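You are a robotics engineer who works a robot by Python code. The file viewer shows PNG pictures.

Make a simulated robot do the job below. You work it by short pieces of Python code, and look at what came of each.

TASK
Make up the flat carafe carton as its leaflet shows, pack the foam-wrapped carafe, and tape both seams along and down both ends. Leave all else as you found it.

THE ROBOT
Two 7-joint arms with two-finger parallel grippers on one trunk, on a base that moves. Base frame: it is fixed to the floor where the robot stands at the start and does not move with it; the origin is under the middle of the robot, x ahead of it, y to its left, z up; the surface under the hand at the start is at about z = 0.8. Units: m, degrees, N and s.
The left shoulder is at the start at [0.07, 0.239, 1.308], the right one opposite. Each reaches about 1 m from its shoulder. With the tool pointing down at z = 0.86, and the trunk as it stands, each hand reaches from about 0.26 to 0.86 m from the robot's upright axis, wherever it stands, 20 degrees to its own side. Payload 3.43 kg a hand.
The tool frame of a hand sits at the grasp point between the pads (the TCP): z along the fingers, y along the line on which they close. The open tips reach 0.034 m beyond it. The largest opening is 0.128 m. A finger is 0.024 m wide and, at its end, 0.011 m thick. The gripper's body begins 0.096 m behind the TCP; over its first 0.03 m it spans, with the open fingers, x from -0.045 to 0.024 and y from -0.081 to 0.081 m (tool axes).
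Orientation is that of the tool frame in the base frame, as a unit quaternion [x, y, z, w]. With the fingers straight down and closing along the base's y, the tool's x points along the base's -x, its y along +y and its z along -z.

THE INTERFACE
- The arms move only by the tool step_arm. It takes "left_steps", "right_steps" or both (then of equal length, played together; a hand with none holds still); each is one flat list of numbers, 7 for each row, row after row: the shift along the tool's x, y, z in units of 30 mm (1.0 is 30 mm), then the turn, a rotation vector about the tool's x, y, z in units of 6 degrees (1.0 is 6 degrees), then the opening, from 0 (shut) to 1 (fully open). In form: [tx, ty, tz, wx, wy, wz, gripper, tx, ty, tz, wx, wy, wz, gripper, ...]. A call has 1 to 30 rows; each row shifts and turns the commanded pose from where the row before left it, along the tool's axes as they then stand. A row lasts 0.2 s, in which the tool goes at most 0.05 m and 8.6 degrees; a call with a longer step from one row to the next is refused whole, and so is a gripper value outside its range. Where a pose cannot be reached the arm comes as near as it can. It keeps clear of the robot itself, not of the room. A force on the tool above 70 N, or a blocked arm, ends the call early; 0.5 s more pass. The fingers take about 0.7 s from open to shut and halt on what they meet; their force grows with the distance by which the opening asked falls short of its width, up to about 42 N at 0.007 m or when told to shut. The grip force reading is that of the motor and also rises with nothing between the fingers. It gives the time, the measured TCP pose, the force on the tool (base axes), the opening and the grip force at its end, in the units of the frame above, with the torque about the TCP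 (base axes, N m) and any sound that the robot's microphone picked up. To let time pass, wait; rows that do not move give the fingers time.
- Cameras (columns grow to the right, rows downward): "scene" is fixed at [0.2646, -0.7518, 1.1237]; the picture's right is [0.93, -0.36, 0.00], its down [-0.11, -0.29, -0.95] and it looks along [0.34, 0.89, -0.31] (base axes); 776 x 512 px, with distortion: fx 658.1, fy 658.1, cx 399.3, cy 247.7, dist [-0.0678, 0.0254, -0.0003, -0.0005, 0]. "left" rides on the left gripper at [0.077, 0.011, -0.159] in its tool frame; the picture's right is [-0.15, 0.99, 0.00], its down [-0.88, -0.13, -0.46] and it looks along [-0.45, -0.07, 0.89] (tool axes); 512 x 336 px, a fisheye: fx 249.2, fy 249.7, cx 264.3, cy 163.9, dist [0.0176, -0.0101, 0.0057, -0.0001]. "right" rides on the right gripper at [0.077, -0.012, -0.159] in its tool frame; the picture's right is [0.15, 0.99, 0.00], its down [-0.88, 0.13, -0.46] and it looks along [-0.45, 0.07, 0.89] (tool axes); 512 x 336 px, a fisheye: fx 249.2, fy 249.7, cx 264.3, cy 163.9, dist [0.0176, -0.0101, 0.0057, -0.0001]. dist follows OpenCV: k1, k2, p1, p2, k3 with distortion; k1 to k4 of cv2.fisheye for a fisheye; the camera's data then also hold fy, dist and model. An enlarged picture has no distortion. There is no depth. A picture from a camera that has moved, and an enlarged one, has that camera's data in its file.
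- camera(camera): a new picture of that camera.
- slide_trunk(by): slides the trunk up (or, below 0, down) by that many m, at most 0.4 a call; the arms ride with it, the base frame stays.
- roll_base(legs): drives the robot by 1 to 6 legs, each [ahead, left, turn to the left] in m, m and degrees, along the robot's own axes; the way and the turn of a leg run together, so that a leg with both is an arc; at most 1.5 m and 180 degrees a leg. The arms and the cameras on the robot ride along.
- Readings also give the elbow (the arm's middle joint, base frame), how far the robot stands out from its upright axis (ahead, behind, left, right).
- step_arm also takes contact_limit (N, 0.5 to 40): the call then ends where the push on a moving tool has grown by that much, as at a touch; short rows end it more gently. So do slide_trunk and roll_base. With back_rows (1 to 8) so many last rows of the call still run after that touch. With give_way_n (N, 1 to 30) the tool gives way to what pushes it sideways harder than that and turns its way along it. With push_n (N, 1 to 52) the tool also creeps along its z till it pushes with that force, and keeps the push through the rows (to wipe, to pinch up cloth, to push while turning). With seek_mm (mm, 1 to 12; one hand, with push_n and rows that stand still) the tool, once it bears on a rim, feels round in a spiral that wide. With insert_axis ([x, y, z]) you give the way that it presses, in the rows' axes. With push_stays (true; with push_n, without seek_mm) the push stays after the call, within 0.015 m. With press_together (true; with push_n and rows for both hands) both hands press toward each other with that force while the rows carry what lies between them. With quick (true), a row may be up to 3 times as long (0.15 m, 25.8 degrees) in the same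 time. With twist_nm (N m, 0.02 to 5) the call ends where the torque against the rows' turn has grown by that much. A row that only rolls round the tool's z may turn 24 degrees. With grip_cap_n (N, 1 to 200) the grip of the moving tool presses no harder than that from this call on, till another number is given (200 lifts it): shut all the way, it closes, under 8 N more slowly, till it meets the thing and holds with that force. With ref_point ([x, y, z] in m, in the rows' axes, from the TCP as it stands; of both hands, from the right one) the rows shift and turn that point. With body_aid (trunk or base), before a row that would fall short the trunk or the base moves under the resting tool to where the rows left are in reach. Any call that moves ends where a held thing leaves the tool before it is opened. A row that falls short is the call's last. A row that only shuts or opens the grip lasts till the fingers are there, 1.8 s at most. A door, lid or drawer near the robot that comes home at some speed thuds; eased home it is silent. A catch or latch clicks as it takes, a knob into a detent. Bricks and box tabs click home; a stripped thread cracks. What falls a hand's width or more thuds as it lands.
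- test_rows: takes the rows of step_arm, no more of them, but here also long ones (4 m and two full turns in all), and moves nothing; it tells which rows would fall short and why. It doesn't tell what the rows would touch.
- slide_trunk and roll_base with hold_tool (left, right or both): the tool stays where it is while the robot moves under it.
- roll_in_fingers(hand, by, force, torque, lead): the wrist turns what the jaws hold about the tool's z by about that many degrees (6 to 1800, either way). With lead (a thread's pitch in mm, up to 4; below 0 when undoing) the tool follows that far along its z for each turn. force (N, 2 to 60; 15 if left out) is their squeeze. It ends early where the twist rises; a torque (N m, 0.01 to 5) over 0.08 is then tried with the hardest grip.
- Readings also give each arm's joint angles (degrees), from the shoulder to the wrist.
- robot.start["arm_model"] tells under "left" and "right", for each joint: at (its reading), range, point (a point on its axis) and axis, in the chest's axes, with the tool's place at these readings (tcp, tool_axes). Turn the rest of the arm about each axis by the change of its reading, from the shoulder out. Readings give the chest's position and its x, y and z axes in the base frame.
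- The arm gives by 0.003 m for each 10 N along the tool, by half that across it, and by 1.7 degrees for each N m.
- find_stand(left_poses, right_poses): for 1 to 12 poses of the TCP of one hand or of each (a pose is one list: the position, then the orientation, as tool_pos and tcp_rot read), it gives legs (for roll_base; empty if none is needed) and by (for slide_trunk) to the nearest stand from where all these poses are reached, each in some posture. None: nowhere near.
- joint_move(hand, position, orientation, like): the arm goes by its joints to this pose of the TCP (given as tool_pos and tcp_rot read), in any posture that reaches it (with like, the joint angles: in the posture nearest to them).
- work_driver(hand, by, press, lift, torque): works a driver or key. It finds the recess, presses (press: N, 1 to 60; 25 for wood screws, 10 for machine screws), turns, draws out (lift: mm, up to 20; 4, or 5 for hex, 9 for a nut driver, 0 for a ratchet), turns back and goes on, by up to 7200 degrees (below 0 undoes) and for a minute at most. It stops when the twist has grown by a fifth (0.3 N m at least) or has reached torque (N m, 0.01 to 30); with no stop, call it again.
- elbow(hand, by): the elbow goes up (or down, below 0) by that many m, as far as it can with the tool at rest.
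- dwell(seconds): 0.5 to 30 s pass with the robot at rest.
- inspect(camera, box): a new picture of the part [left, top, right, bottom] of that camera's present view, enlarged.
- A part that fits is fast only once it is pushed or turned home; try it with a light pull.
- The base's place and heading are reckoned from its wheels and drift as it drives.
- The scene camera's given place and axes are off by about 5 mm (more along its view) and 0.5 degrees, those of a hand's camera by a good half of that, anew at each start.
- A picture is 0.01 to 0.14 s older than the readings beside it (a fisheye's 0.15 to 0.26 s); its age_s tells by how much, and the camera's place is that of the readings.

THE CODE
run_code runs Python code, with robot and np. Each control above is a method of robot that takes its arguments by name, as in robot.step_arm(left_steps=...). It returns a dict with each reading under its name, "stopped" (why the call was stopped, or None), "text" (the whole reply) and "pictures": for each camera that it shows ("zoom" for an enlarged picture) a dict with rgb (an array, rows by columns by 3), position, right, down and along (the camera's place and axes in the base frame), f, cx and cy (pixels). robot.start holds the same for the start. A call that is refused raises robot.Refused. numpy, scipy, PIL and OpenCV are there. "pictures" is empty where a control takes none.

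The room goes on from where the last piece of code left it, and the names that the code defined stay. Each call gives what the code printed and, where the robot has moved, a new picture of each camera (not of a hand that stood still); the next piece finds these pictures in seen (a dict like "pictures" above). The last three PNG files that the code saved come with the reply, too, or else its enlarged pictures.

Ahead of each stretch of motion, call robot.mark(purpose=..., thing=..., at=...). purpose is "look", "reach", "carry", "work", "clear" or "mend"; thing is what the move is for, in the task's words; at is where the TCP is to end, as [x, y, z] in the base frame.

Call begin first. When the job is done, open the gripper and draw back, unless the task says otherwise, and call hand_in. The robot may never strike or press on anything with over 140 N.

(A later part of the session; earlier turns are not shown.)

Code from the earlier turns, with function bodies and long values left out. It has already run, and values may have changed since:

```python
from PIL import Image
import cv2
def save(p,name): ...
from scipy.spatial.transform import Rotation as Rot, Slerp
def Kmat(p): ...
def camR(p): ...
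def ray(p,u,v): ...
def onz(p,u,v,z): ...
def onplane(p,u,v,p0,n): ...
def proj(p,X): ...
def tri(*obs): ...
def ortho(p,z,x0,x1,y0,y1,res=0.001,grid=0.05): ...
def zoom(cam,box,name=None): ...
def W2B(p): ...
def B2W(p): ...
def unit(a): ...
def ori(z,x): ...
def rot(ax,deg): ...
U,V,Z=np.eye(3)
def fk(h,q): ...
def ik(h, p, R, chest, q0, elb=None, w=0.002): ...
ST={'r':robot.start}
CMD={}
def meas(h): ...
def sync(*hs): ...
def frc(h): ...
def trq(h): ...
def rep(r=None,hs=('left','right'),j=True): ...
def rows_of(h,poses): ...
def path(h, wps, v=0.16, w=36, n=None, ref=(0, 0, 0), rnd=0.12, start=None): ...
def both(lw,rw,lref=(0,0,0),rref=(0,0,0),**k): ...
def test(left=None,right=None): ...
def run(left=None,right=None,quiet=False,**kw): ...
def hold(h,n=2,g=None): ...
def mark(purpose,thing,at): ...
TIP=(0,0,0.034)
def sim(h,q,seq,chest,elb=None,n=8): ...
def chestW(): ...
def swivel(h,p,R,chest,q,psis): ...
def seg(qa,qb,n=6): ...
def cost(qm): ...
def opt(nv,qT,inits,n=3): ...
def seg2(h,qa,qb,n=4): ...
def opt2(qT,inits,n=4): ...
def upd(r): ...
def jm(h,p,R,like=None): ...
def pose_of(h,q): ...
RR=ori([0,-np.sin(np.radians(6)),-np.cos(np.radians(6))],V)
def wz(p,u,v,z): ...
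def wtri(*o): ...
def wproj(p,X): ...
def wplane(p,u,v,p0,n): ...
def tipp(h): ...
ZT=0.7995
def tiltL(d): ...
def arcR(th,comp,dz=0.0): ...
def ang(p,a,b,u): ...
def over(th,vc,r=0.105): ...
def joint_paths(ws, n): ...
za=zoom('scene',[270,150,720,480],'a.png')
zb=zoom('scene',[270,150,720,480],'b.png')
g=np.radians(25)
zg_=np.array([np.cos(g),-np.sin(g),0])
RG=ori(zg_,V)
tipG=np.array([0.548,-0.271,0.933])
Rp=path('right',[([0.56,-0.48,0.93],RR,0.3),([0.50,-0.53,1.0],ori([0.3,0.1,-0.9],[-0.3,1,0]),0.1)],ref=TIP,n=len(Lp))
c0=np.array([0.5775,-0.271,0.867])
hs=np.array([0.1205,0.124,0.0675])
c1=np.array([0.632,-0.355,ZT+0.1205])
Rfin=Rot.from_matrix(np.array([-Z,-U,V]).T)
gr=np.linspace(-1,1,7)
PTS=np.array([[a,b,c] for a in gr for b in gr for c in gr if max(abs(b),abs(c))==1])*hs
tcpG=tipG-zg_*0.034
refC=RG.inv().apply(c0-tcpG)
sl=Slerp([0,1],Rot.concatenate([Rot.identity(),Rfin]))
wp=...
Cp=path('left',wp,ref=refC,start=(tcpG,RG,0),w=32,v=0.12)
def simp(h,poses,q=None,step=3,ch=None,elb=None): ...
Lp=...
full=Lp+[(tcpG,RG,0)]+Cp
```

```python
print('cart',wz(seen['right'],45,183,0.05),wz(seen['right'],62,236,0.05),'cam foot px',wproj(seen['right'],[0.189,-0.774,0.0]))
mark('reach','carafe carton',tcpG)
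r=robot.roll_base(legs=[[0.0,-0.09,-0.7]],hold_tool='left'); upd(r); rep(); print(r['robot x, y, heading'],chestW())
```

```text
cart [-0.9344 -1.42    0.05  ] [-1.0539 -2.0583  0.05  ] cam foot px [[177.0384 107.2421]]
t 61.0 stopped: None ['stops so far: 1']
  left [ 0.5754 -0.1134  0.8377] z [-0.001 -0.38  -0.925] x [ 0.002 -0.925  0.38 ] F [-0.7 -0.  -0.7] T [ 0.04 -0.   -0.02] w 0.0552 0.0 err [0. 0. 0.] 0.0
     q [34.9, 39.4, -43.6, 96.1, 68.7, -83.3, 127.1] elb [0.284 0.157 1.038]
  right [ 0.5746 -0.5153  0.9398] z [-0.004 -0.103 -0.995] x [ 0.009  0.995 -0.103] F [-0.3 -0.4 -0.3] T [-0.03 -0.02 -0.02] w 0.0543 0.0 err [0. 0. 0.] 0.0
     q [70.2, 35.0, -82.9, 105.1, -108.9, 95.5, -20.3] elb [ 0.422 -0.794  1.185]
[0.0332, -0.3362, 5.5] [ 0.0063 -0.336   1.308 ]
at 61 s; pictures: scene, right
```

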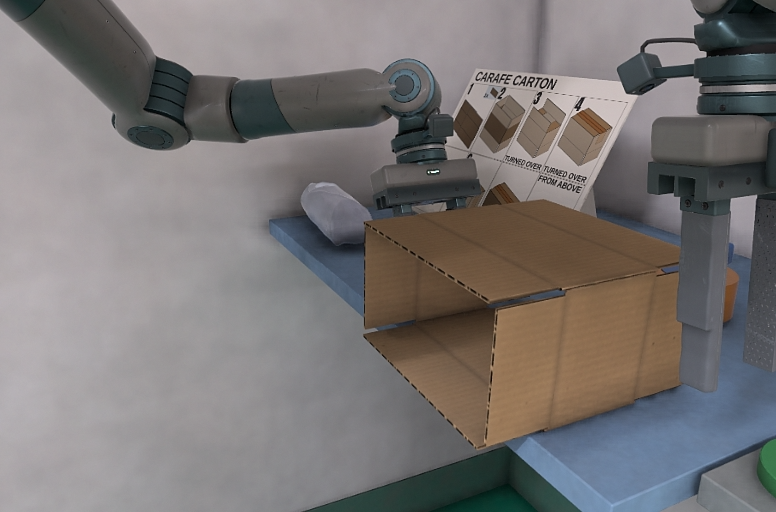

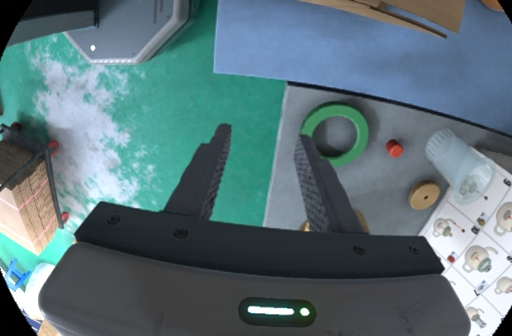

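```python
zb=zoom('scene',[270,150,720,480])
Lp=path('left',[([0.53,-0.07,0.85],ori([0.25,-0.45,-0.85],[-1,-0.5,0]),0.35),([0.425,-0.115,0.90],ori([0.72,-0.62,-0.3],[0.1,0.6,-0.8]),0.3),(tipG-zg_*0.135,RG,0.25),(tipG-zg_*0.12,RG,0.25)],ref=TIP,w=42,n=30)
RF=ori([0,np.sin(np.radians(15)),-np.cos(np.radians(15))],V)
Rp=path('right',[([0.66,-0.555,1.03],RF,0.0)],ref=TIP,n=len(Lp))
full=Lp+[(tcpG,RG,0)]+Cp
simp('left',full,step=6); test(left=full,right=Rp+Rp[-1:]*(len(full)-len(Rp)))
t=test(left=Lp,right=Rp)
if 'every row' in t:
    mark('reach','carafe carton',tcpG); run(left=Lp,right=Rp); zb=zoom('scene',[270,150,720,480],'a.png')
```

```text
0 [ 35.  40. -44.  96.  68. -83. 124.] 0.0 [0.29 0.16 1.04] [ 0.57 -0.02  1.06]
6 [ 28.  54. -44. 112.  68. -67.  82.] 0.0 [0.22 0.24 1.08] [0.48 0.03 1.08]
12 [ 13.  65. -45. 130.  38. -47.  59.] 0.0 [0.14 0.28 1.11] [0.36 0.02 1.07]
18 [-14.  66. -36. 134. -15. -23.  47.] 0.0 [0.05 0.29 1.12] [0.25 0.03 1.01]
24 [-24.  50. -32. 134. -52. -21.  18.] 0.0 [-0.02  0.22  1.03] [ 0.2  -0.03  0.97]
30 [ -1.  31. -46. 120. -58. -28. -12.] 0.0 [0.09 0.11 0.93] [ 0.3  -0.16  0.93]
36 [  7.  26. -49. 136. -35. -58. -25.] 0.0 [0.14 0.07 0.92] [ 0.3  -0.2   1.05]
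42 [ 16.   2. -38. 139. -26. -97. -25.] 0.0 [ 0.22 -0.1   0.9 ] [ 0.34 -0.26  1.18]
48 [  24.  -18.  -21.  123.  -29. -112.  -14.] 0.0 [ 0.26 -0.24  0.95] [ 0.44 -0.3   1.23]
51 [  28.  -23.  -13.  113.  -27. -115.   -3.] 0.6 [ 0.28 -0.27  0.98] [ 0.5  -0.3   1.23]
52 [  28.  -23.  -12.  111.  -26. -115.   -1.] 0.3 [ 0.28 -0.27  0.98] [ 0.51 -0.29  1.22]
54 [  26.  -22.  -11.  110.  -24. -114.    2.] 0.0 [ 0.28 -0.26  0.97] [ 0.52 -0.29  1.21]
TEST left hand would fall short: row 27, 28, 29, 30 (row 27: the arm would meet the robot's body; short by 0.003 m and 2.0 degrees; another posture of the arm reaches the last pose; with body_aid the robot looks for a place from which the rows are in reach)
TEST every row is in reach
Traceback (most recent call last):
  File "code44", line 10, in <module>
    mark('reach','carafe carton',tcpG); run(left=Lp,right=Rp); zb=zoom('scene',[270,150,720,480],'a.png')
                                        ~~~^^^^^^^^^^^^^^^^^^
  File "code9", line 85, in run
    r=robot.step_arm(**{h+'_steps':rows_of(h,ps[i:i+30]) for h,ps in d.items()},**kw); ST['r']={**ST['r'],**r}
Refused: row 3 steps farther than a row can; nothing moved
at 61 s; pictures: scene, 101_zoom.png
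```

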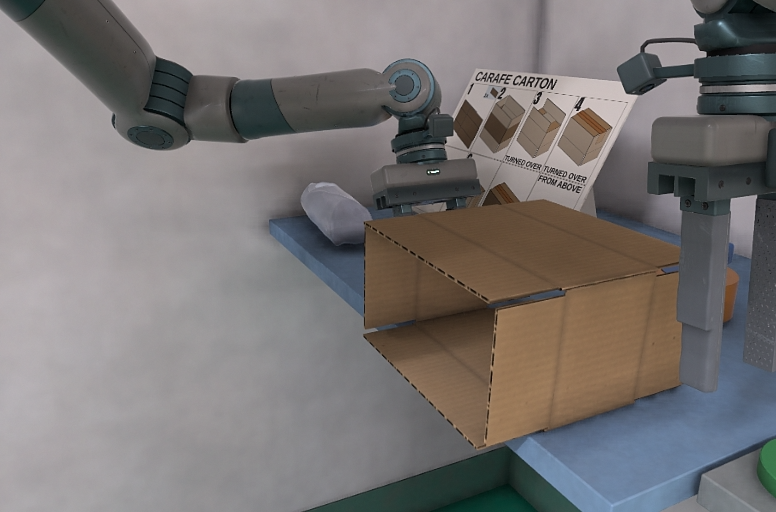

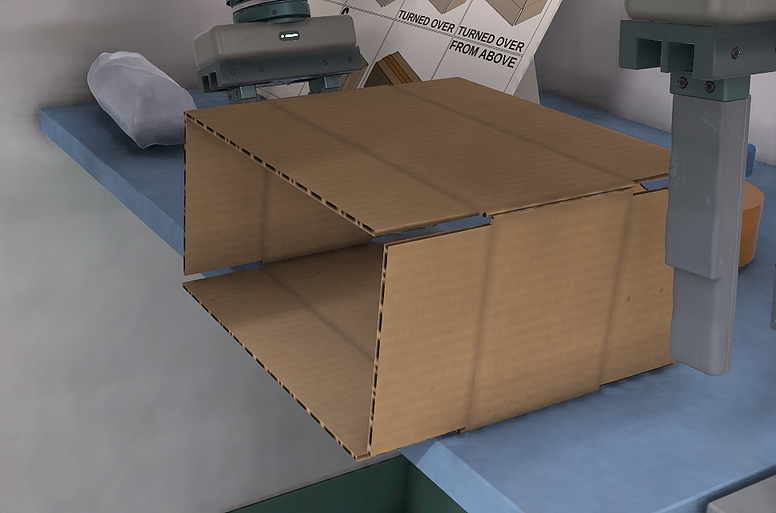

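```python
Lp=path('left',[([0.53,-0.075,0.85],ori([0.3,-0.45,-0.84],[-1,-0.5,0]),0.35),([0.425,-0.12,0.90],ori([0.76,-0.56,-0.3],[0.1,0.6,-0.8]),0.3),(tipG-zg_*0.135,RG,0.25)],ref=TIP,w=30,n=30)
Rp=path('right',[([0.66,-0.555,1.03],RF,0.0)],ref=TIP,n=len(Lp))
print(np.linalg.norm(np.array(rows_of('left',Lp)).reshape(-1,7)[:,3:6],axis=1).max()*6)
t=test(left=Lp,right=Rp)
if 'every row' in t:
    mark('reach','carafe carton',tcpG); run(left=Lp,right=Rp); zb=zoom('scene',[270,150,720,480],'a.png')
```

```text
8.40773777133255
TEST every row is in reach
t 67.4 stopped: None ["left joints allow a turn about the tool's z of: [180.0, -340.0]", "right joints allow a turn about the tool's z of: [210.0, -120.0]", 'stops so far: 1']
  left [ 0.3971 -0.1998  0.9328] z [ 0.907 -0.42   0.001] x [ 0.42   0.907 -0.004] F [-0.4  0.6  0. ] T [-0.01 -0.02  0.02] w 0.0338 0.0 err [ 2.2 -0.2 -0.2] 0.3
     q [-16.4, 43.5, -47.5, 130.2, -82.2, -34.0, 7.2] elb [0.    0.181 0.987]
  right [ 0.6586 -0.5638  1.0635] z [ 0.001  0.253 -0.968] x [0.003 0.968 0.253] F [-0.6  0.3 -0.3] T [0. 0. 0.] w 0.0 32.8 err [-1.4 -0.   0.7] 0.4
     q [75.5, 42.4, -69.2, 91.5, -90.6, 90.3, -42.5] elb [ 0.4   -0.84   1.235]
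at 67 s; pictures: scene, right, left, a.png
```

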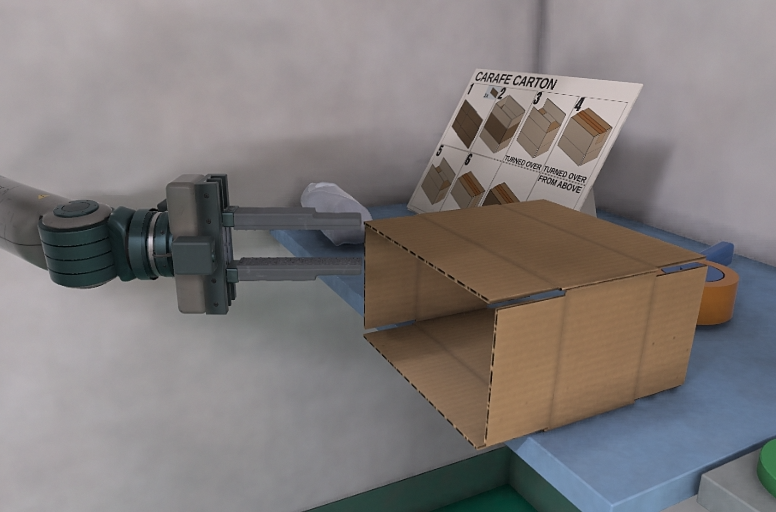

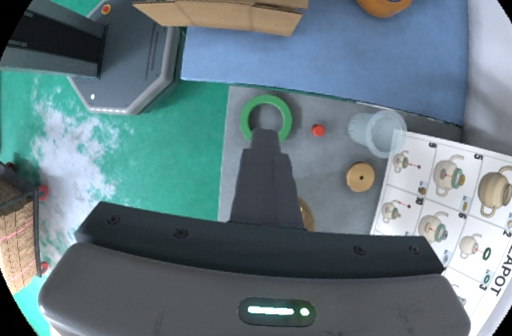

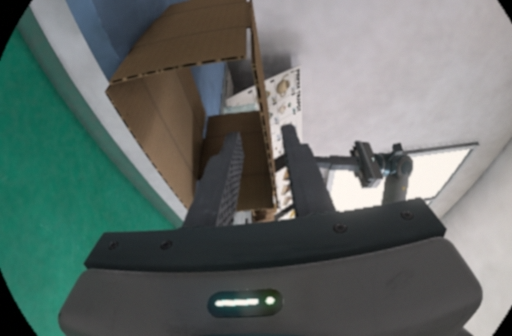

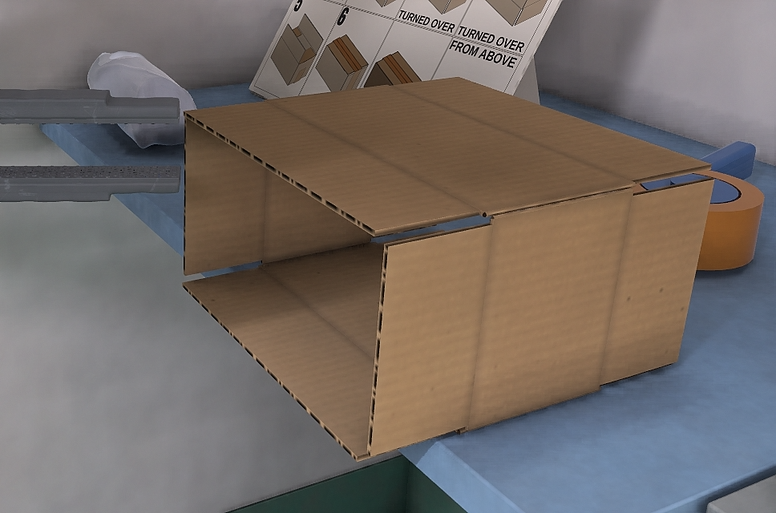

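```python
print(ang(zb,(374,232),(358,459),0.458))
sync()
mark('reach','carafe carton',tcpG)
r=run(left=path('left',[(tipG-zg_*0.02,RG,0.22),(tipG,RG,0.12)],ref=TIP,v=0.1))
r=run(left=hold('left',3,0.0),grip_cap_n=25)
def carry_wp(h0=0.0):
    return [(c0+[0.0,0,0.07],sl(0.08)*RG,0),([0.60,-0.29,1.0],sl(0.5)*RG,0),(c1+[0,0,0.04],sl(0.96)*RG,0),(c1+[0,0,0.012],Rfin*RG,0)]
Cp=path('left',carry_wp(),ref=refC,w=30,v=0.12); print(len(Cp)); test(left=Cp); simp('left',Cp,step=5)
zb=zoom('scene',[270,150,720,480],'a.png')
```

```text
(array([ 0.458 , -0.394 ,  0.9326]), array([ 0.458 , -0.3887,  0.7981]), np.float64(87.74325380684984), np.float64(0.1345949328980235))
t 69.7 stopped: None ["left joints allow a turn about the tool's z of: [190.0, -300.0]", 'stops so far: 1']
  left [ 0.5139 -0.257   0.9334] z [ 0.907 -0.422 -0.003] x [0.422 0.907 0.004] F [0.2 0.9 0.9] T [ 0.02 -0.02  0.02] w 0.0148 0.0 err [-3.3 -0.4  0.4] 0.3
     q [2.2, 33.8, -51.2, 121.0, -60.9, -32.8, -8.5] elb [0.104 0.117 0.936]
t 71.0 stopped: None ["left joints allow a turn about the tool's z of: [190.0, -300.0]", 'stops so far: 1']
  left [ 0.5144 -0.2578  0.9351] z [ 0.907 -0.421  0.002] x [0.421 0.907 0.003] F [-1.1  0.1  5.1] T [0.   0.03 0.04] w 0.0029 25.6 err [-2.8 -1.2  2.1] 0.3
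     q [2.3, 33.7, -51.1, 121.1, -60.9, -32.7, -8.4] elb [0.105 0.118 0.94 ]
25
TEST every row is in reach
0 [  3.  34. -51. 121. -59. -33.  -9.] 0.0 [0.11 0.12 0.94] [ 0.3  -0.16  0.94]
5 [ 10.  29. -52. 135. -36. -58. -21.] 0.0 [0.16 0.09 0.93] [ 0.3  -0.2   1.05]
10 [ 17.  11. -43. 138. -25. -88. -21.] 0.0 [ 0.22 -0.04  0.91] [ 0.34 -0.25  1.15]
15 [  22.   -7.  -31.  130.  -25. -107.  -16.] 0.0 [ 0.26 -0.16  0.93] [ 0.4  -0.28  1.21]
20 [  26.  -20.  -17.  116.  -27. -114.   -7.] 0.0 [ 0.28 -0.25  0.97] [ 0.48 -0.3   1.23]
24 [  26.  -22.  -11.  110.  -24. -114.    2.] 0.0 [ 0.28 -0.26  0.97] [ 0.52 -0.29  1.21]
at 71 s; pictures: scene, left, a.png
```

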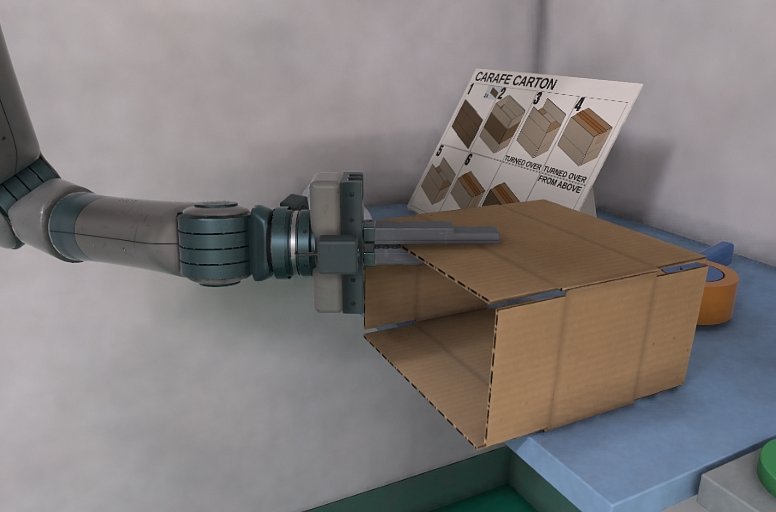

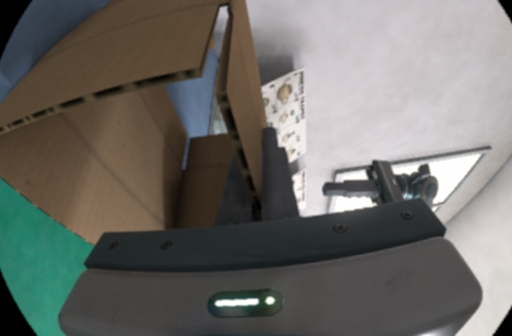

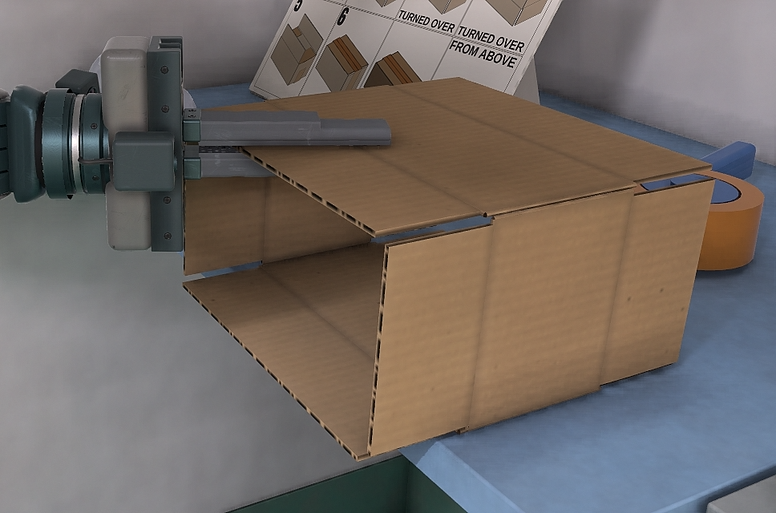

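```python
mark('carry','carafe carton',Cp[-1][0]-[0,0,0.012])
r=run(left=Cp)
zb=zoom('scene',[450,100,776,480],'a.png'); pr=robot.camera(camera='right')['pictures']['right']; save(pr,'b.png')
```

```text
t 79.0 stopped: None ["left joints allow a turn about the tool's z of: [290.0, -120.0]", 'stops so far: 1']
  left [ 0.6159 -0.2896  0.9933] z [ 0.423  0.004 -0.906] x [-0.906  0.007 -0.423] F [-0.5  0.1 -1.5] T [ 0.05 -0.   -0.04] w 0.0029 25.8 err [-1.7 -0.6  1. ] 0.4
     q [60.6, 20.7, -68.7, 111.7, 41.2, -103.2, 74.4] elb [0.434 0.025 1.118]
at 79 s; pictures: scene, left, a.png, b.png
```

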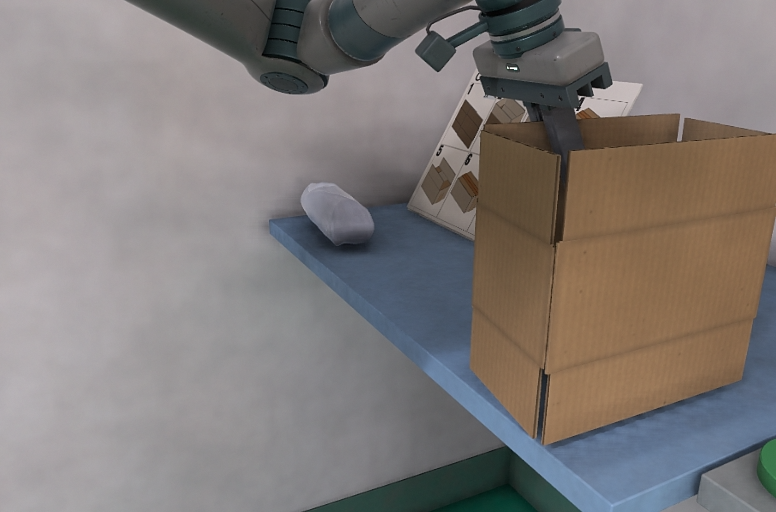

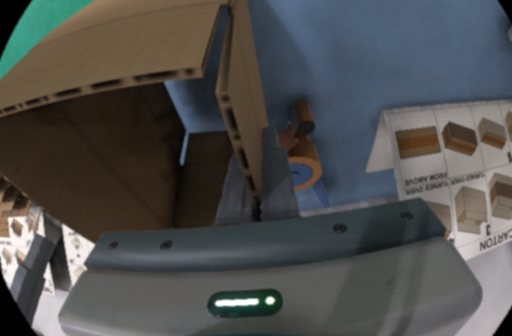

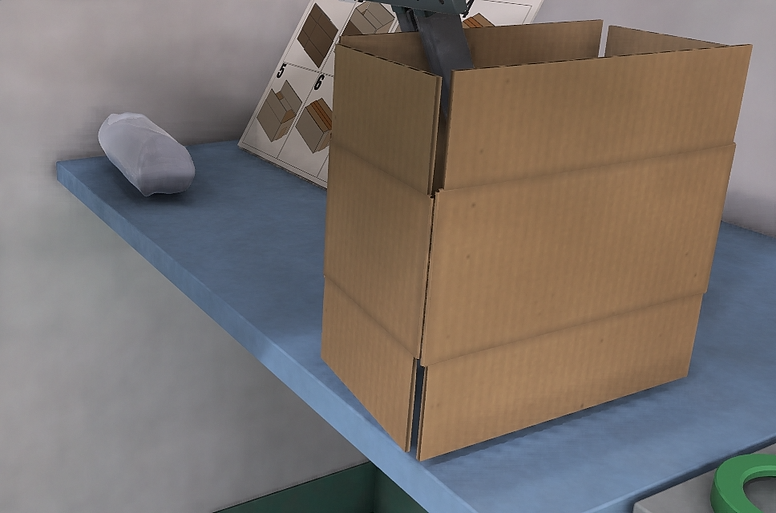

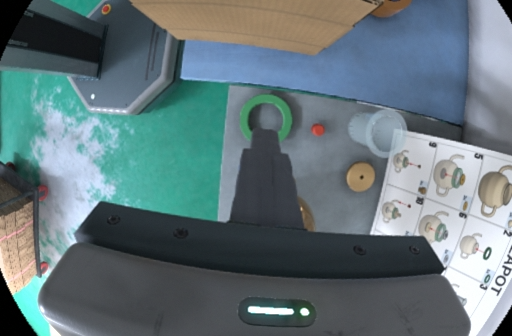

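```python
sync('left')
p=CMD['left'][0]
r=run(left=path('left',[(p+[0.006,0,-0.008],None,None),(p+[0.006,0,-0.018],None,None)],v=0.02),contact_limit=3)
zb=zoom('scene',[450,100,776,480],'a.png'); pl=robot.camera(camera='left')['pictures']['left']
```

```text
t 81.2 stopped: stopped in row 8 (left hand): the force on the tool changed by as much as was asked; the commanded pose now lies on the row's line, as far along as the tool got ["left joints allow a turn about the tool's z of: [290.0, -120.0]", 'stops so far: 1', "stopped in row 8 (left hand): the force on the tool changed by as much as was asked; the commanded pose now lies on the row's line, as far along as the tool got"]
  left [ 0.6217 -0.2894  0.9785] z [ 0.422  0.    -0.906] x [-0.906  0.004 -0.422] F [0.6 0.6 0.7] T [-0.09  0.09  0.  ] w 0.0029 25.7 err [-0.2  0.1  3.2] 0.3
     q [59.6, 20.7, -69.0, 109.9, 40.0, -101.2, 73.4] elb [0.429 0.028 1.109]
at 81 s; pictures: scene, left, a.png
```

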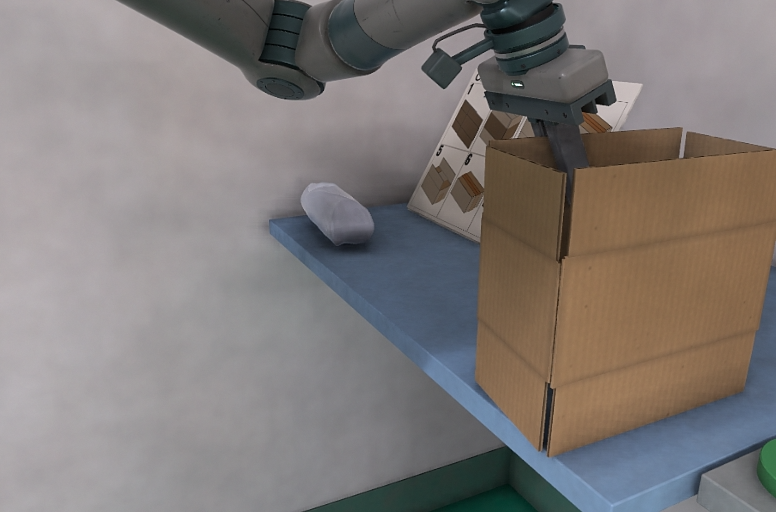

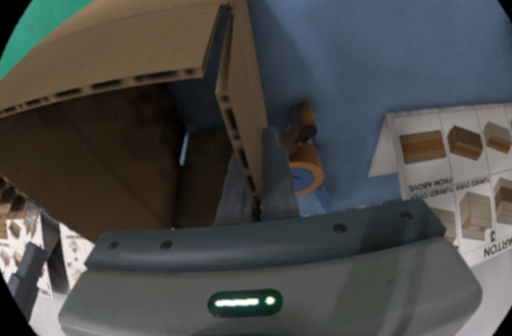

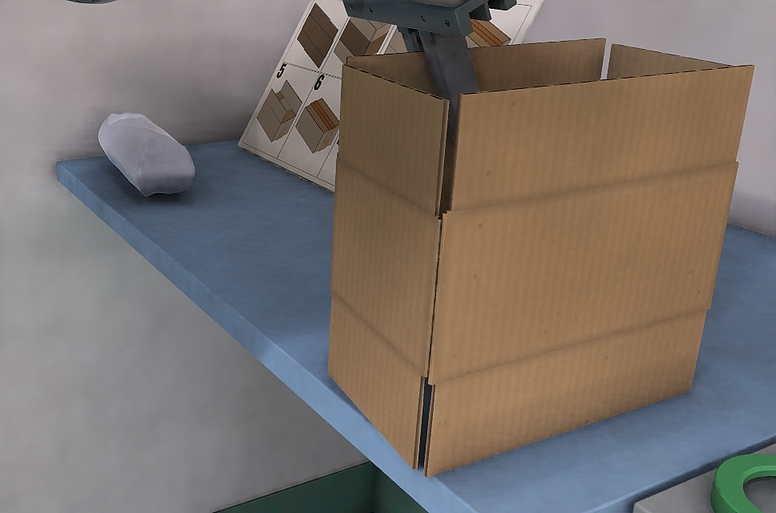

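```python
print('bottom',wz(zb,428,477,ZT),wz(zb,691,390,ZT),wz(zb,329,373,ZT+0.003),wz(zb,415,470,ZT+.003))
for px in [(460,94),(753,65),(443,213),(737,161),(432,385),(710,309)]: print(px,wplane(zb,*px,[0,-0.4225,0],V))
for px in [(349,57),(604,39)]: print(px,wplane(zb,*px,[0,-0.290,0],V))
print(wtri((zb,349,57),(pl,221,70)),wtri((zb,343,65),(pl,202,73)))
```

```text
bottom [ 0.5022 -0.4271  0.7995] [ 0.7377 -0.4313  0.7995] [ 0.5148 -0.2976  0.8025] [ 0.4967 -0.4212  0.8025]
(460, 94) [ 0.5063 -0.4225  1.0345]
(753, 65) [ 0.753  -0.4225  1.0319]
(443, 213) [ 0.5012 -0.4225  0.9683]
(737, 161) [ 0.7552 -0.4225  0.9665]
(432, 385) [ 0.5035 -0.4225  0.8601]
(710, 309) [ 0.7562 -0.4225  0.856 ]
(349, 57) [ 0.5258 -0.29    1.0347]
(604, 39) [ 0.7683 -0.29    1.0323]
(array([ 0.5213, -0.2911,  1.0334]), array([0.0036, 0.0036])) (array([ 0.5183, -0.2948,  1.0308]), array([0.0004, 0.0004]))
at 81 s; pictures: none, as the robot has not moved
```

```python
sync()
zl_=CMD['left'][1].apply(Z); t0=tipp('left')
RN=ori([0.48,-0.22,-0.85],[-0.6,-0.8,0])
Lp=hold('left',2,0.15)+path('left',[(t0-zl_*0.115,None,0.15),([0.52,-0.35,1.058],RN,0.05),([0.478,-0.378,1.045],RN,0.0),([0.478,-0.378,1.015],RN,0.0)],ref=TIP,v=0.12,start=(*CMD['left'],0.15))
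Rp=path('right',[([0.775,-0.45,1.05],RF,0),([0.778,-0.345,1.03],RF,0),([0.778,-0.342,1.012],RF,0)],ref=TIP,n=len(Lp))
t=test(left=Lp,right=Rp)
if 'every row' in t:
    mark('reach','short bottom flaps of the carton',Lp[-1][0]); run(left=Lp,right=Rp); zb=zoom('scene',[450,100,776,480],'a.png')
```

```text
TEST every row is in reach
t 86.4 stopped: None ["left joints allow a turn about the tool's z of: [310.0, -20.0]", "right joints allow a turn about the tool's z of: [220.0, -120.0]", 'stops so far: 1']
  left [ 0.4622 -0.3703  1.0435] z [ 0.482 -0.218 -0.849] x [-0.547 -0.832 -0.097] F [ 0.5 -0.6 -0.3] T [-0.01  0.01 -0.01] w 0.0 22.7 err [ 0.5  0.2 -0.4] 0.2
     q [65.8, 14.6, -79.3, 136.3, 42.2, -107.9, 160.7] elb [ 0.459 -0.018  1.14 ]
  right [ 0.7789 -0.3517  1.044 ] z [ 0.001  0.258 -0.966] x [0.    0.966 0.258] F [-0.2  0.4  1.1] T [-0.01  0.    0.  ] w 0.0 32.5 err [ 0.9 -0.9 -0.8] 0.1
     q [80.9, 8.4, -73.4, 51.0, -95.6, 86.1, -49.2] elb [ 0.496 -0.608  1.249]
at 86 s; pictures: scene, right, left, a.png
```

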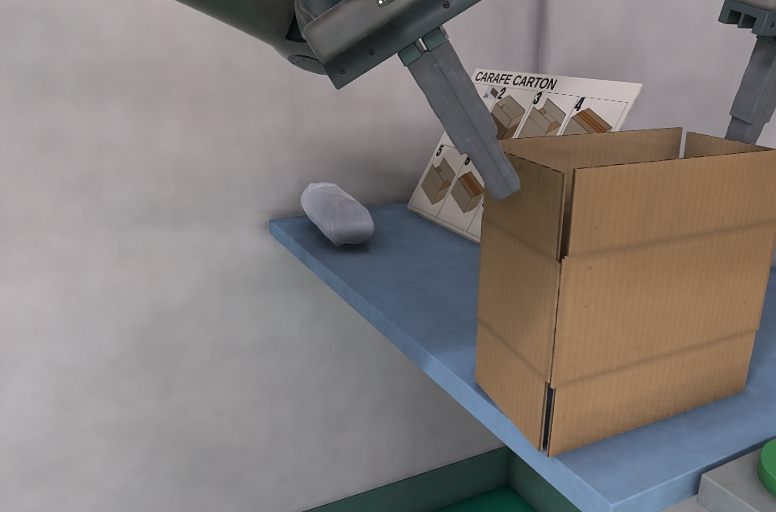

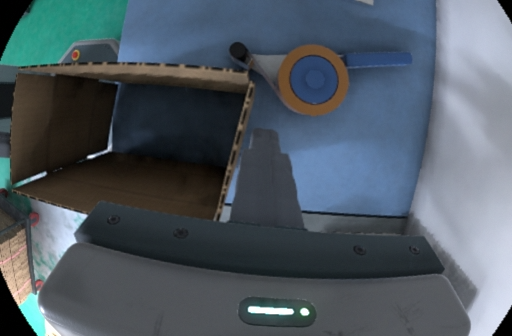

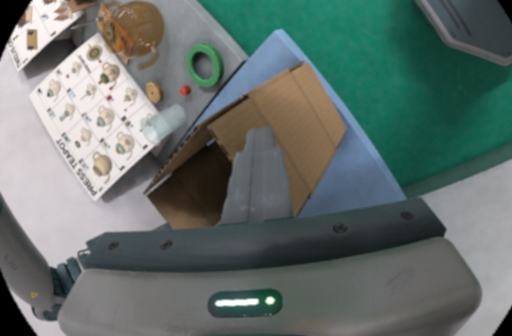

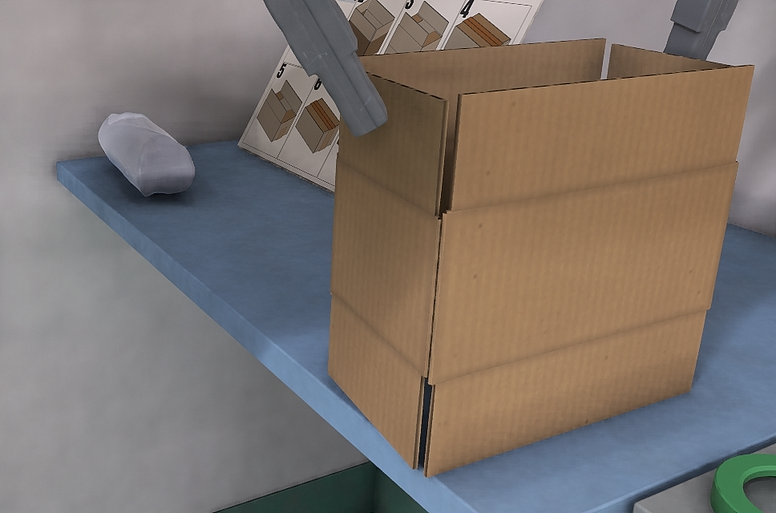

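```python
def orthoW(p,z,u0,u1,v0,v1,res=0.0005,grid=0.02,name=None):
    us=np.arange(u1,u0,-res); vs=np.arange(v1,v0,-res)
    X,Y=np.meshgrid(us,vs,indexing='ij'); P=np.stack([X.ravel(),Y.ravel(),np.full(X.size,z)],1)
    uv=wproj(p,P).reshape(len(us),len(vs),2).astype(np.float32)
    im=cv2.remap(np.ascontiguousarray(p['rgb']).astype(np.uint8),uv[...,0],uv[...,1],cv2.INTER_CUBIC)
    for x in np.arange(np.ceil(u0/grid)*grid,u1,grid):
        r=int(round((u1-x)/res)); cv2.putText(im,'%.2f'%x,(0,r+4),0,0.35,(255,255,0),1)
        for y in np.arange(np.ceil(v0/grid)*grid,v1,grid): cv2.drawMarker(im,(int(round((v1-y)/res)),r),(255,255,0),cv2.MARKER_CROSS,5,1)
    for y in np.arange(np.ceil(v0/grid)*grid,v1,grid): cv2.putText(im,('%.2f'%y).replace('0.','.'),(int(round((v1-y)/res))-14,10),0,0.35,(255,255,0),1)
    if name: Image.fromarray(im).save(name)
    return im
pr=seen['right']; zg2=zoom('right',[220,20,420,130],'a.png')
orthoW(zg2,0.845,0.70,1.06,-0.36,-0.12,name='b.png')
print(wtri((zb,604,39),(pr,248,71)),wtri((zb,612,44),(pr,252,84)),wtri((zb,349,57),(pr,19,68)),wtri((zb,460,94),(pr,14,190)),wtri((zb,448,99),(pr,9,186)))
orthoW(pr,1.034,0.46,0.80,-0.48,-0.24,name='c.png')
```

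```text
(array([ 0.7599, -0.2931,  1.0338]), array([0.0031, 0.0031])) (array([ 0.763 , -0.3006,  1.0302]), array([0.0015, 0.0015])) (array([ 0.5236, -0.2923,  1.0357]), array([0.0007, 0.0007])) (array([ 0.5065, -0.4227,  1.0343]), array([0.0003, 0.0003])) (array([ 0.4976, -0.4212,  1.0333]), array([0.0017, 0.0017]))
at 86 s; pictures: a.png, b.png, c.png
```

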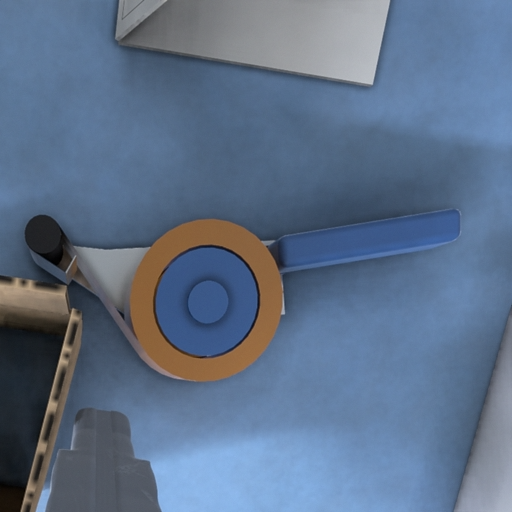

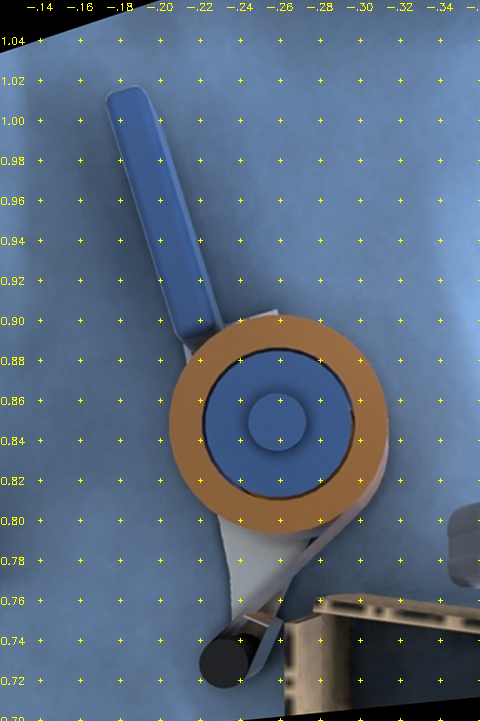

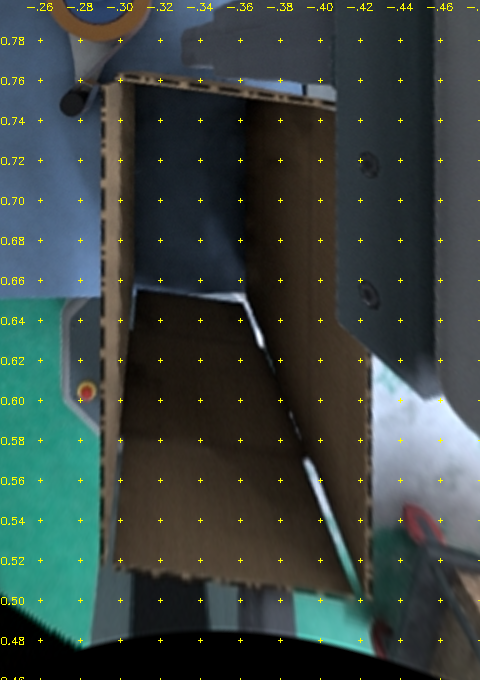

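```python
sync()
ws=[(([a,-0.378,b],RN,None),([c,-0.342,d],RF,None)) for a,b,c,d in [(0.490,1.014,0.772,1.012),(0.520,1.005,0.743,1.007),(0.543,0.990,0.720,0.993),(0.554,0.972,0.709,0.971),(0.555,0.954,0.708,0.949)]]
B=joint_paths(ws,15); t=test(**B)
if 'every row' in t:
    mark('work','short bottom flaps of the carton',B['left'][-1][0]); run(**B,contact_limit=8); zb=zoom('scene',[450,100,776,480],'a.png')
```

```text
TEST every row is in reach
t 89.8 stopped: stopped in row 9 (left hand): the force on the tool changed by as much as was asked; the commanded pose now lies on the row's line, as far along as the tool got ["left joints allow a turn about the tool's z of: [360.0, -40.0]", "right joints allow a turn about the tool's z of: [210.0, -130.0]", 'stops so far: 1', "stopped in row 9 (left hand): the force on the tool changed by as much as was asked; the commanded pose now lies on the row's line, as far along as the tool got"]
  left [ 0.5115 -0.3727  1.029 ] z [ 0.479 -0.224 -0.849] x [-0.555 -0.826 -0.095] F [-0.6 -0.3  3. ] T [-0.02 -0.08  0.03] w 0.0 22.5 err [-27.2  -2.2  46.1] 0.4
     q [65.9, 17.3, -78.8, 128.7, 41.4, -99.9, 153.4] elb [ 0.456 -0.     1.143]
  right [ 0.7334 -0.3509  1.0371] z [ 0.003  0.26  -0.966] x [0.001 0.966 0.26 ] F [1.5 0.6 2.5] T [ 0.03 -0.02  0.02] w 0.0 32.4 err [25.4 -0.1 55.3] 0.2
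     q [78.6, 14.2, -73.8, 66.8, -96.2, 85.8, -39.5] elb [ 0.486 -0.65   1.233]
at 90 s; pictures: scene, right, left, a.png
```

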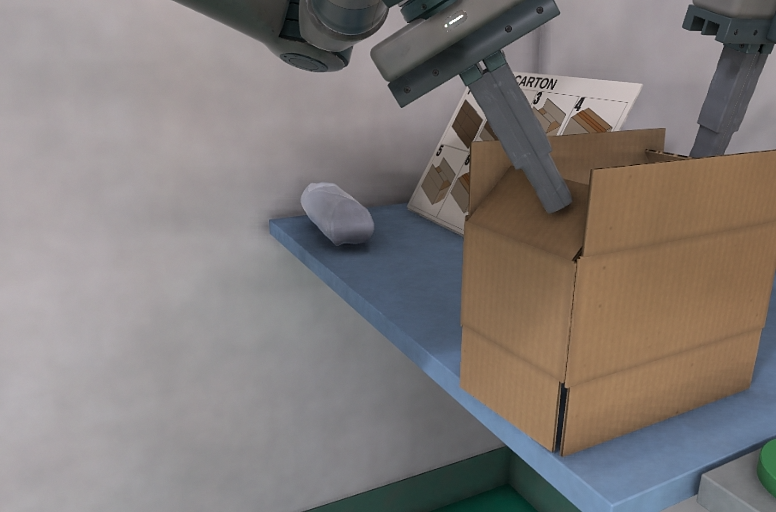

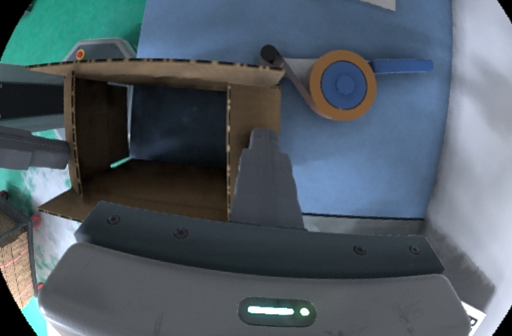

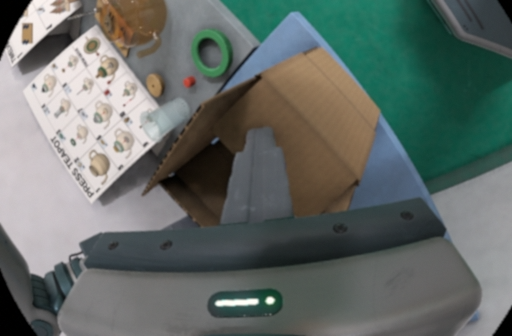

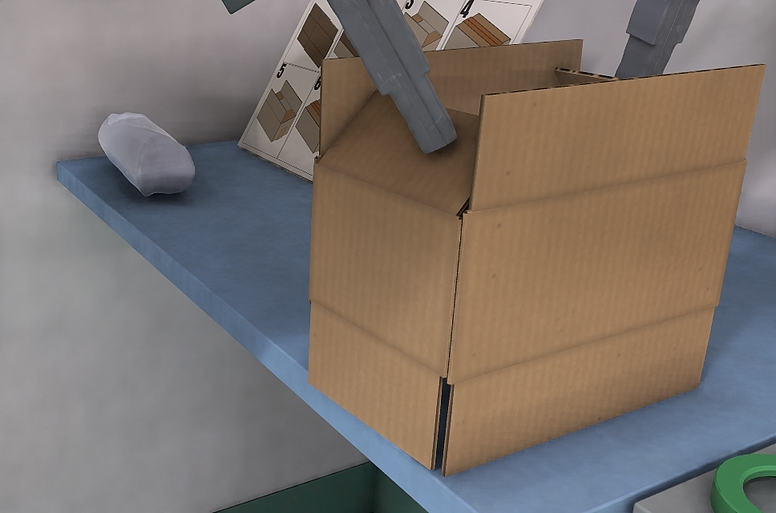

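```python
zr_=zoom('right',[20,40,300,230],'a.png'); orthoW(zr_,1.017,0.46,0.80,-0.48,-0.24,name='b.png'); zoom('scene',[520,170,640,290],'c.png')
print('bottom',wz(zb,446,477,ZT),wz(zb,700,385,ZT),wz(zb,309,383,ZT+0.003),wz(zb,433,471,ZT+.003))
```

```text
bottom [ 0.512  -0.4321  0.7995] [ 0.7499 -0.4296  0.7995] [ 0.4939 -0.3033  0.8025] [ 0.5059 -0.427   0.8025]
at 90 s; pictures: a.png, b.png, c.png
```

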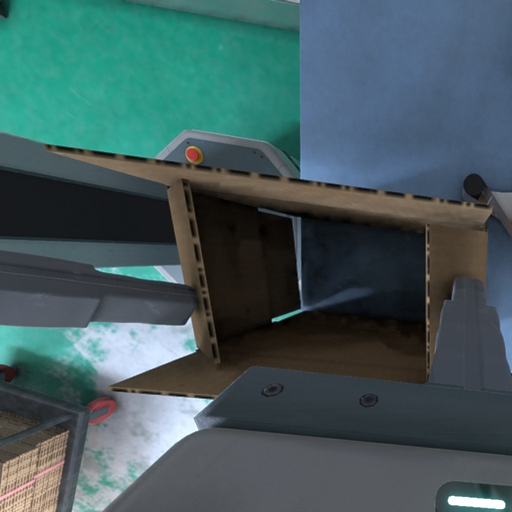

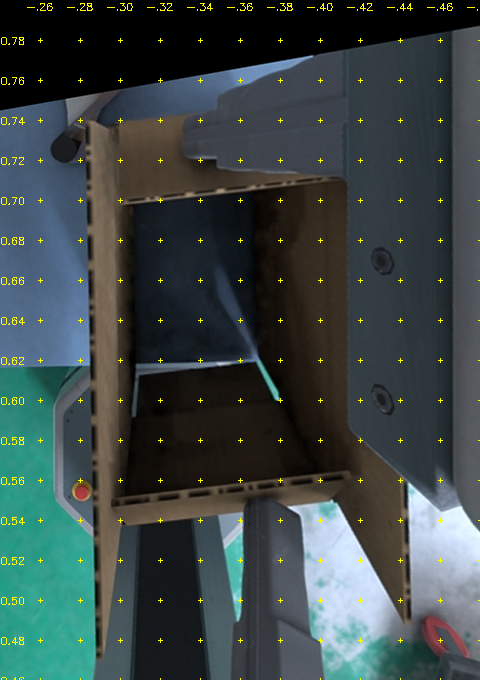

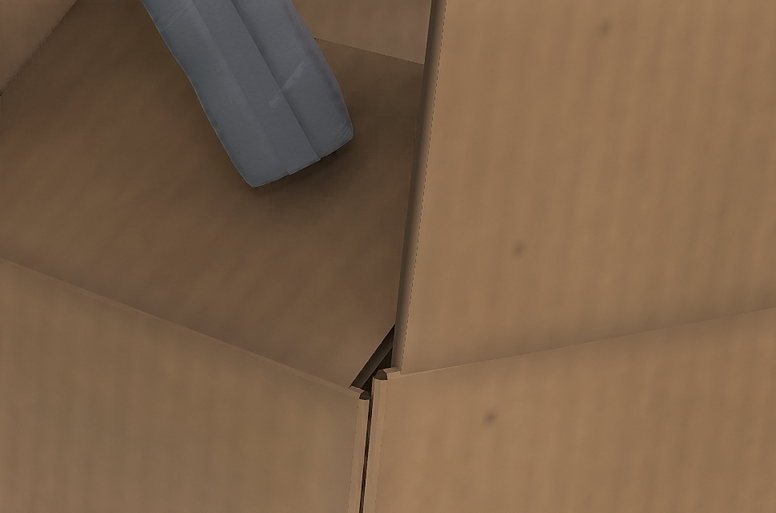

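```python
sync()
ws=[(([a,va,b],RN,None),([c,vb,d],RF,None)) for a,va,b,c,vb,d in [(0.537,-0.379,0.986,0.723,-0.343,0.990),(0.541,-0.378,0.972,0.717,-0.344,0.969),(0.539,-0.378,0.960,0.719,-0.344,0.957)]]
B=joint_paths(ws,11)
mark('work','short bottom flaps of the carton',B['left'][-1][0]); run(**B,contact_limit=9); zb=zoom('scene',[450,100,776,480],'a.png'); zr_=zoom('right',[0,20,310,230],'b.png')
```

```text
t 91.6 stopped: stopped in row 5 (left hand): the force on the tool changed by as much as was asked; the commanded pose now lies on the row's line, as far along as the tool got ["left joints allow a turn about the tool's z of: [360.0, -50.0]", "right joints allow a turn about the tool's z of: [210.0, -130.0]", 'stops so far: 1', "stopped in row 5 (left hand): the force on the tool changed by as much as was asked; the commanded pose now lies on the row's line, as far along as the tool got"]
  left [ 0.5183 -0.3705  1.0196] z [ 0.481 -0.222 -0.848] x [-0.551 -0.829 -0.096] F [-1.8 -1.1  2.4] T [0.01 0.03 0.  ] w 0.0 22.7 err [-4.4  0.  30.7] 0.1
     q [64.9, 17.9, -78.9, 127.4, 40.2, -98.4, 152.2] elb [0.451 0.007 1.135]
  right [ 0.7239 -0.3511  1.0273] z [ 0.003  0.26  -0.966] x [0.001 0.966 0.26 ] F [2.4 0.6 1.5] T [ 0.   -0.07 -0.02] w 0.0 32.5 err [ 4.9  1.7 37.5] 0.2
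     q [77.6, 15.0, -74.2, 69.3, -96.7, 85.2, -38.1] elb [ 0.487 -0.655  1.226]
at 92 s; pictures: scene, right, left, a.png, b.png
```

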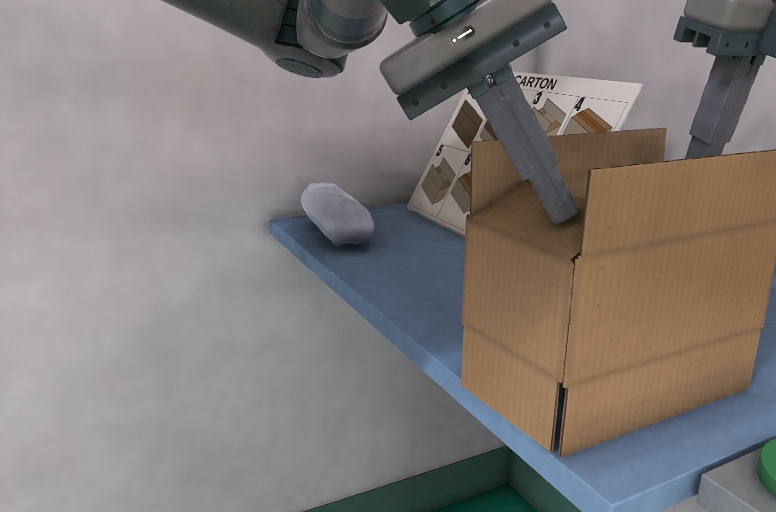

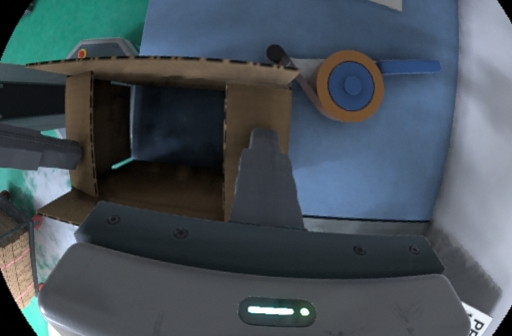

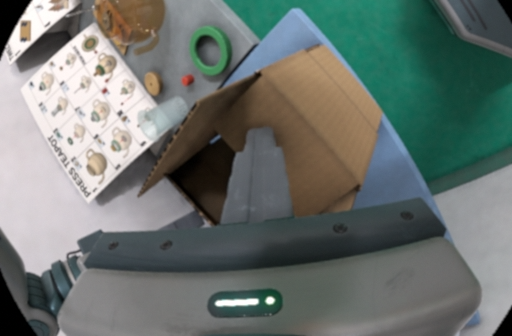

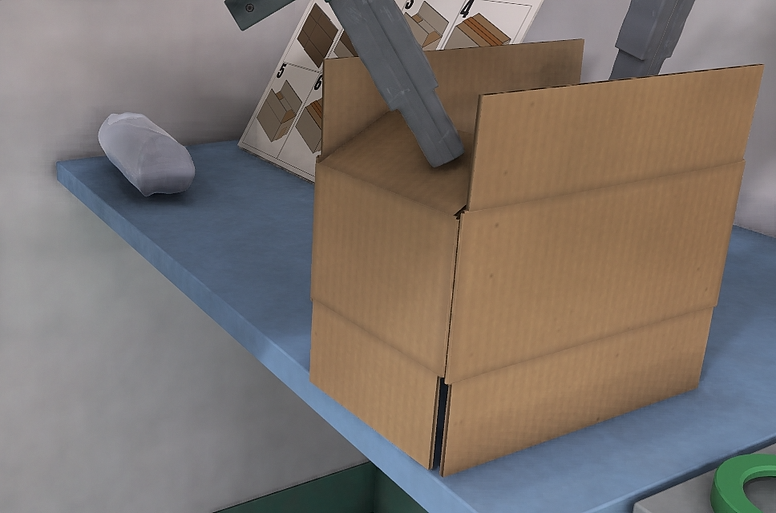

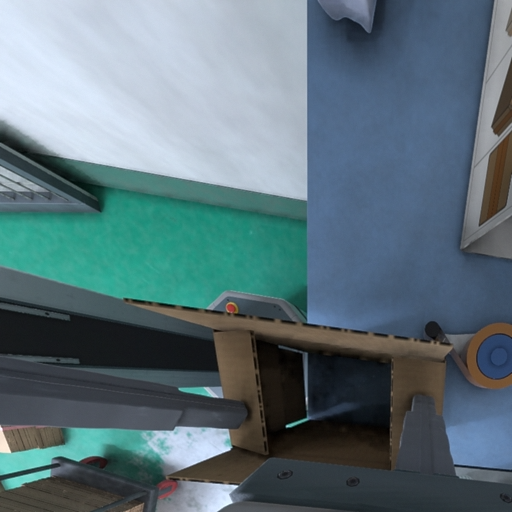

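```python
sync()
ws=[(([a,va,b],RN,None),([c,vb,d],RF,None)) for a,va,b,c,vb,d in [(0.546,-0.378,0.984,0.712,-0.343,0.982),(0.550,-0.378,0.972,0.708,-0.344,0.969),(0.548,-0.378,0.957,0.710,-0.344,0.954)]]
B=joint_paths(ws,13)
mark('work','short bottom flaps of the carton',B['left'][-1][0]); run(**B,contact_limit=16); zb=zoom('scene',[450,100,776,480],'a.png'); zr_=zoom('right',[50,50,310,230],'b.png')
```

```text
t 94.7 stopped: None ["left joints allow a turn about the tool's z of: [360.0, -80.0]", "right joints allow a turn about the tool's z of: [210.0, -130.0]", 'stops so far: 1']
  left [ 0.533  -0.3698  0.9876] z [ 0.477 -0.214 -0.853] x [-0.547 -0.832 -0.097] F [-2.3  0.6  4.5] T [-0.01  0.05  0.01] w 0.0 23.0 err [1.3 0.7 1.7] 0.4
     q [62.8, 18.6, -80.8, 123.5, 37.3, -94.5, 150.0] elb [0.446 0.012 1.118]
  right [ 0.7102 -0.3522  0.9894] z [-0.001  0.254 -0.967] x [-0.008  0.967  0.254] F [ 2.7 -0.5  4.6] T [ 0.02 -0.14  0.02] w 0.0 32.2 err [0.2 0.6 2.6] 0.5
     q [74.6, 16.0, -75.6, 71.8, -98.5, 82.7, -37.4] elb [ 0.483 -0.664  1.204]
at 95 s; pictures: scene, right, left, a.png, b.png
```

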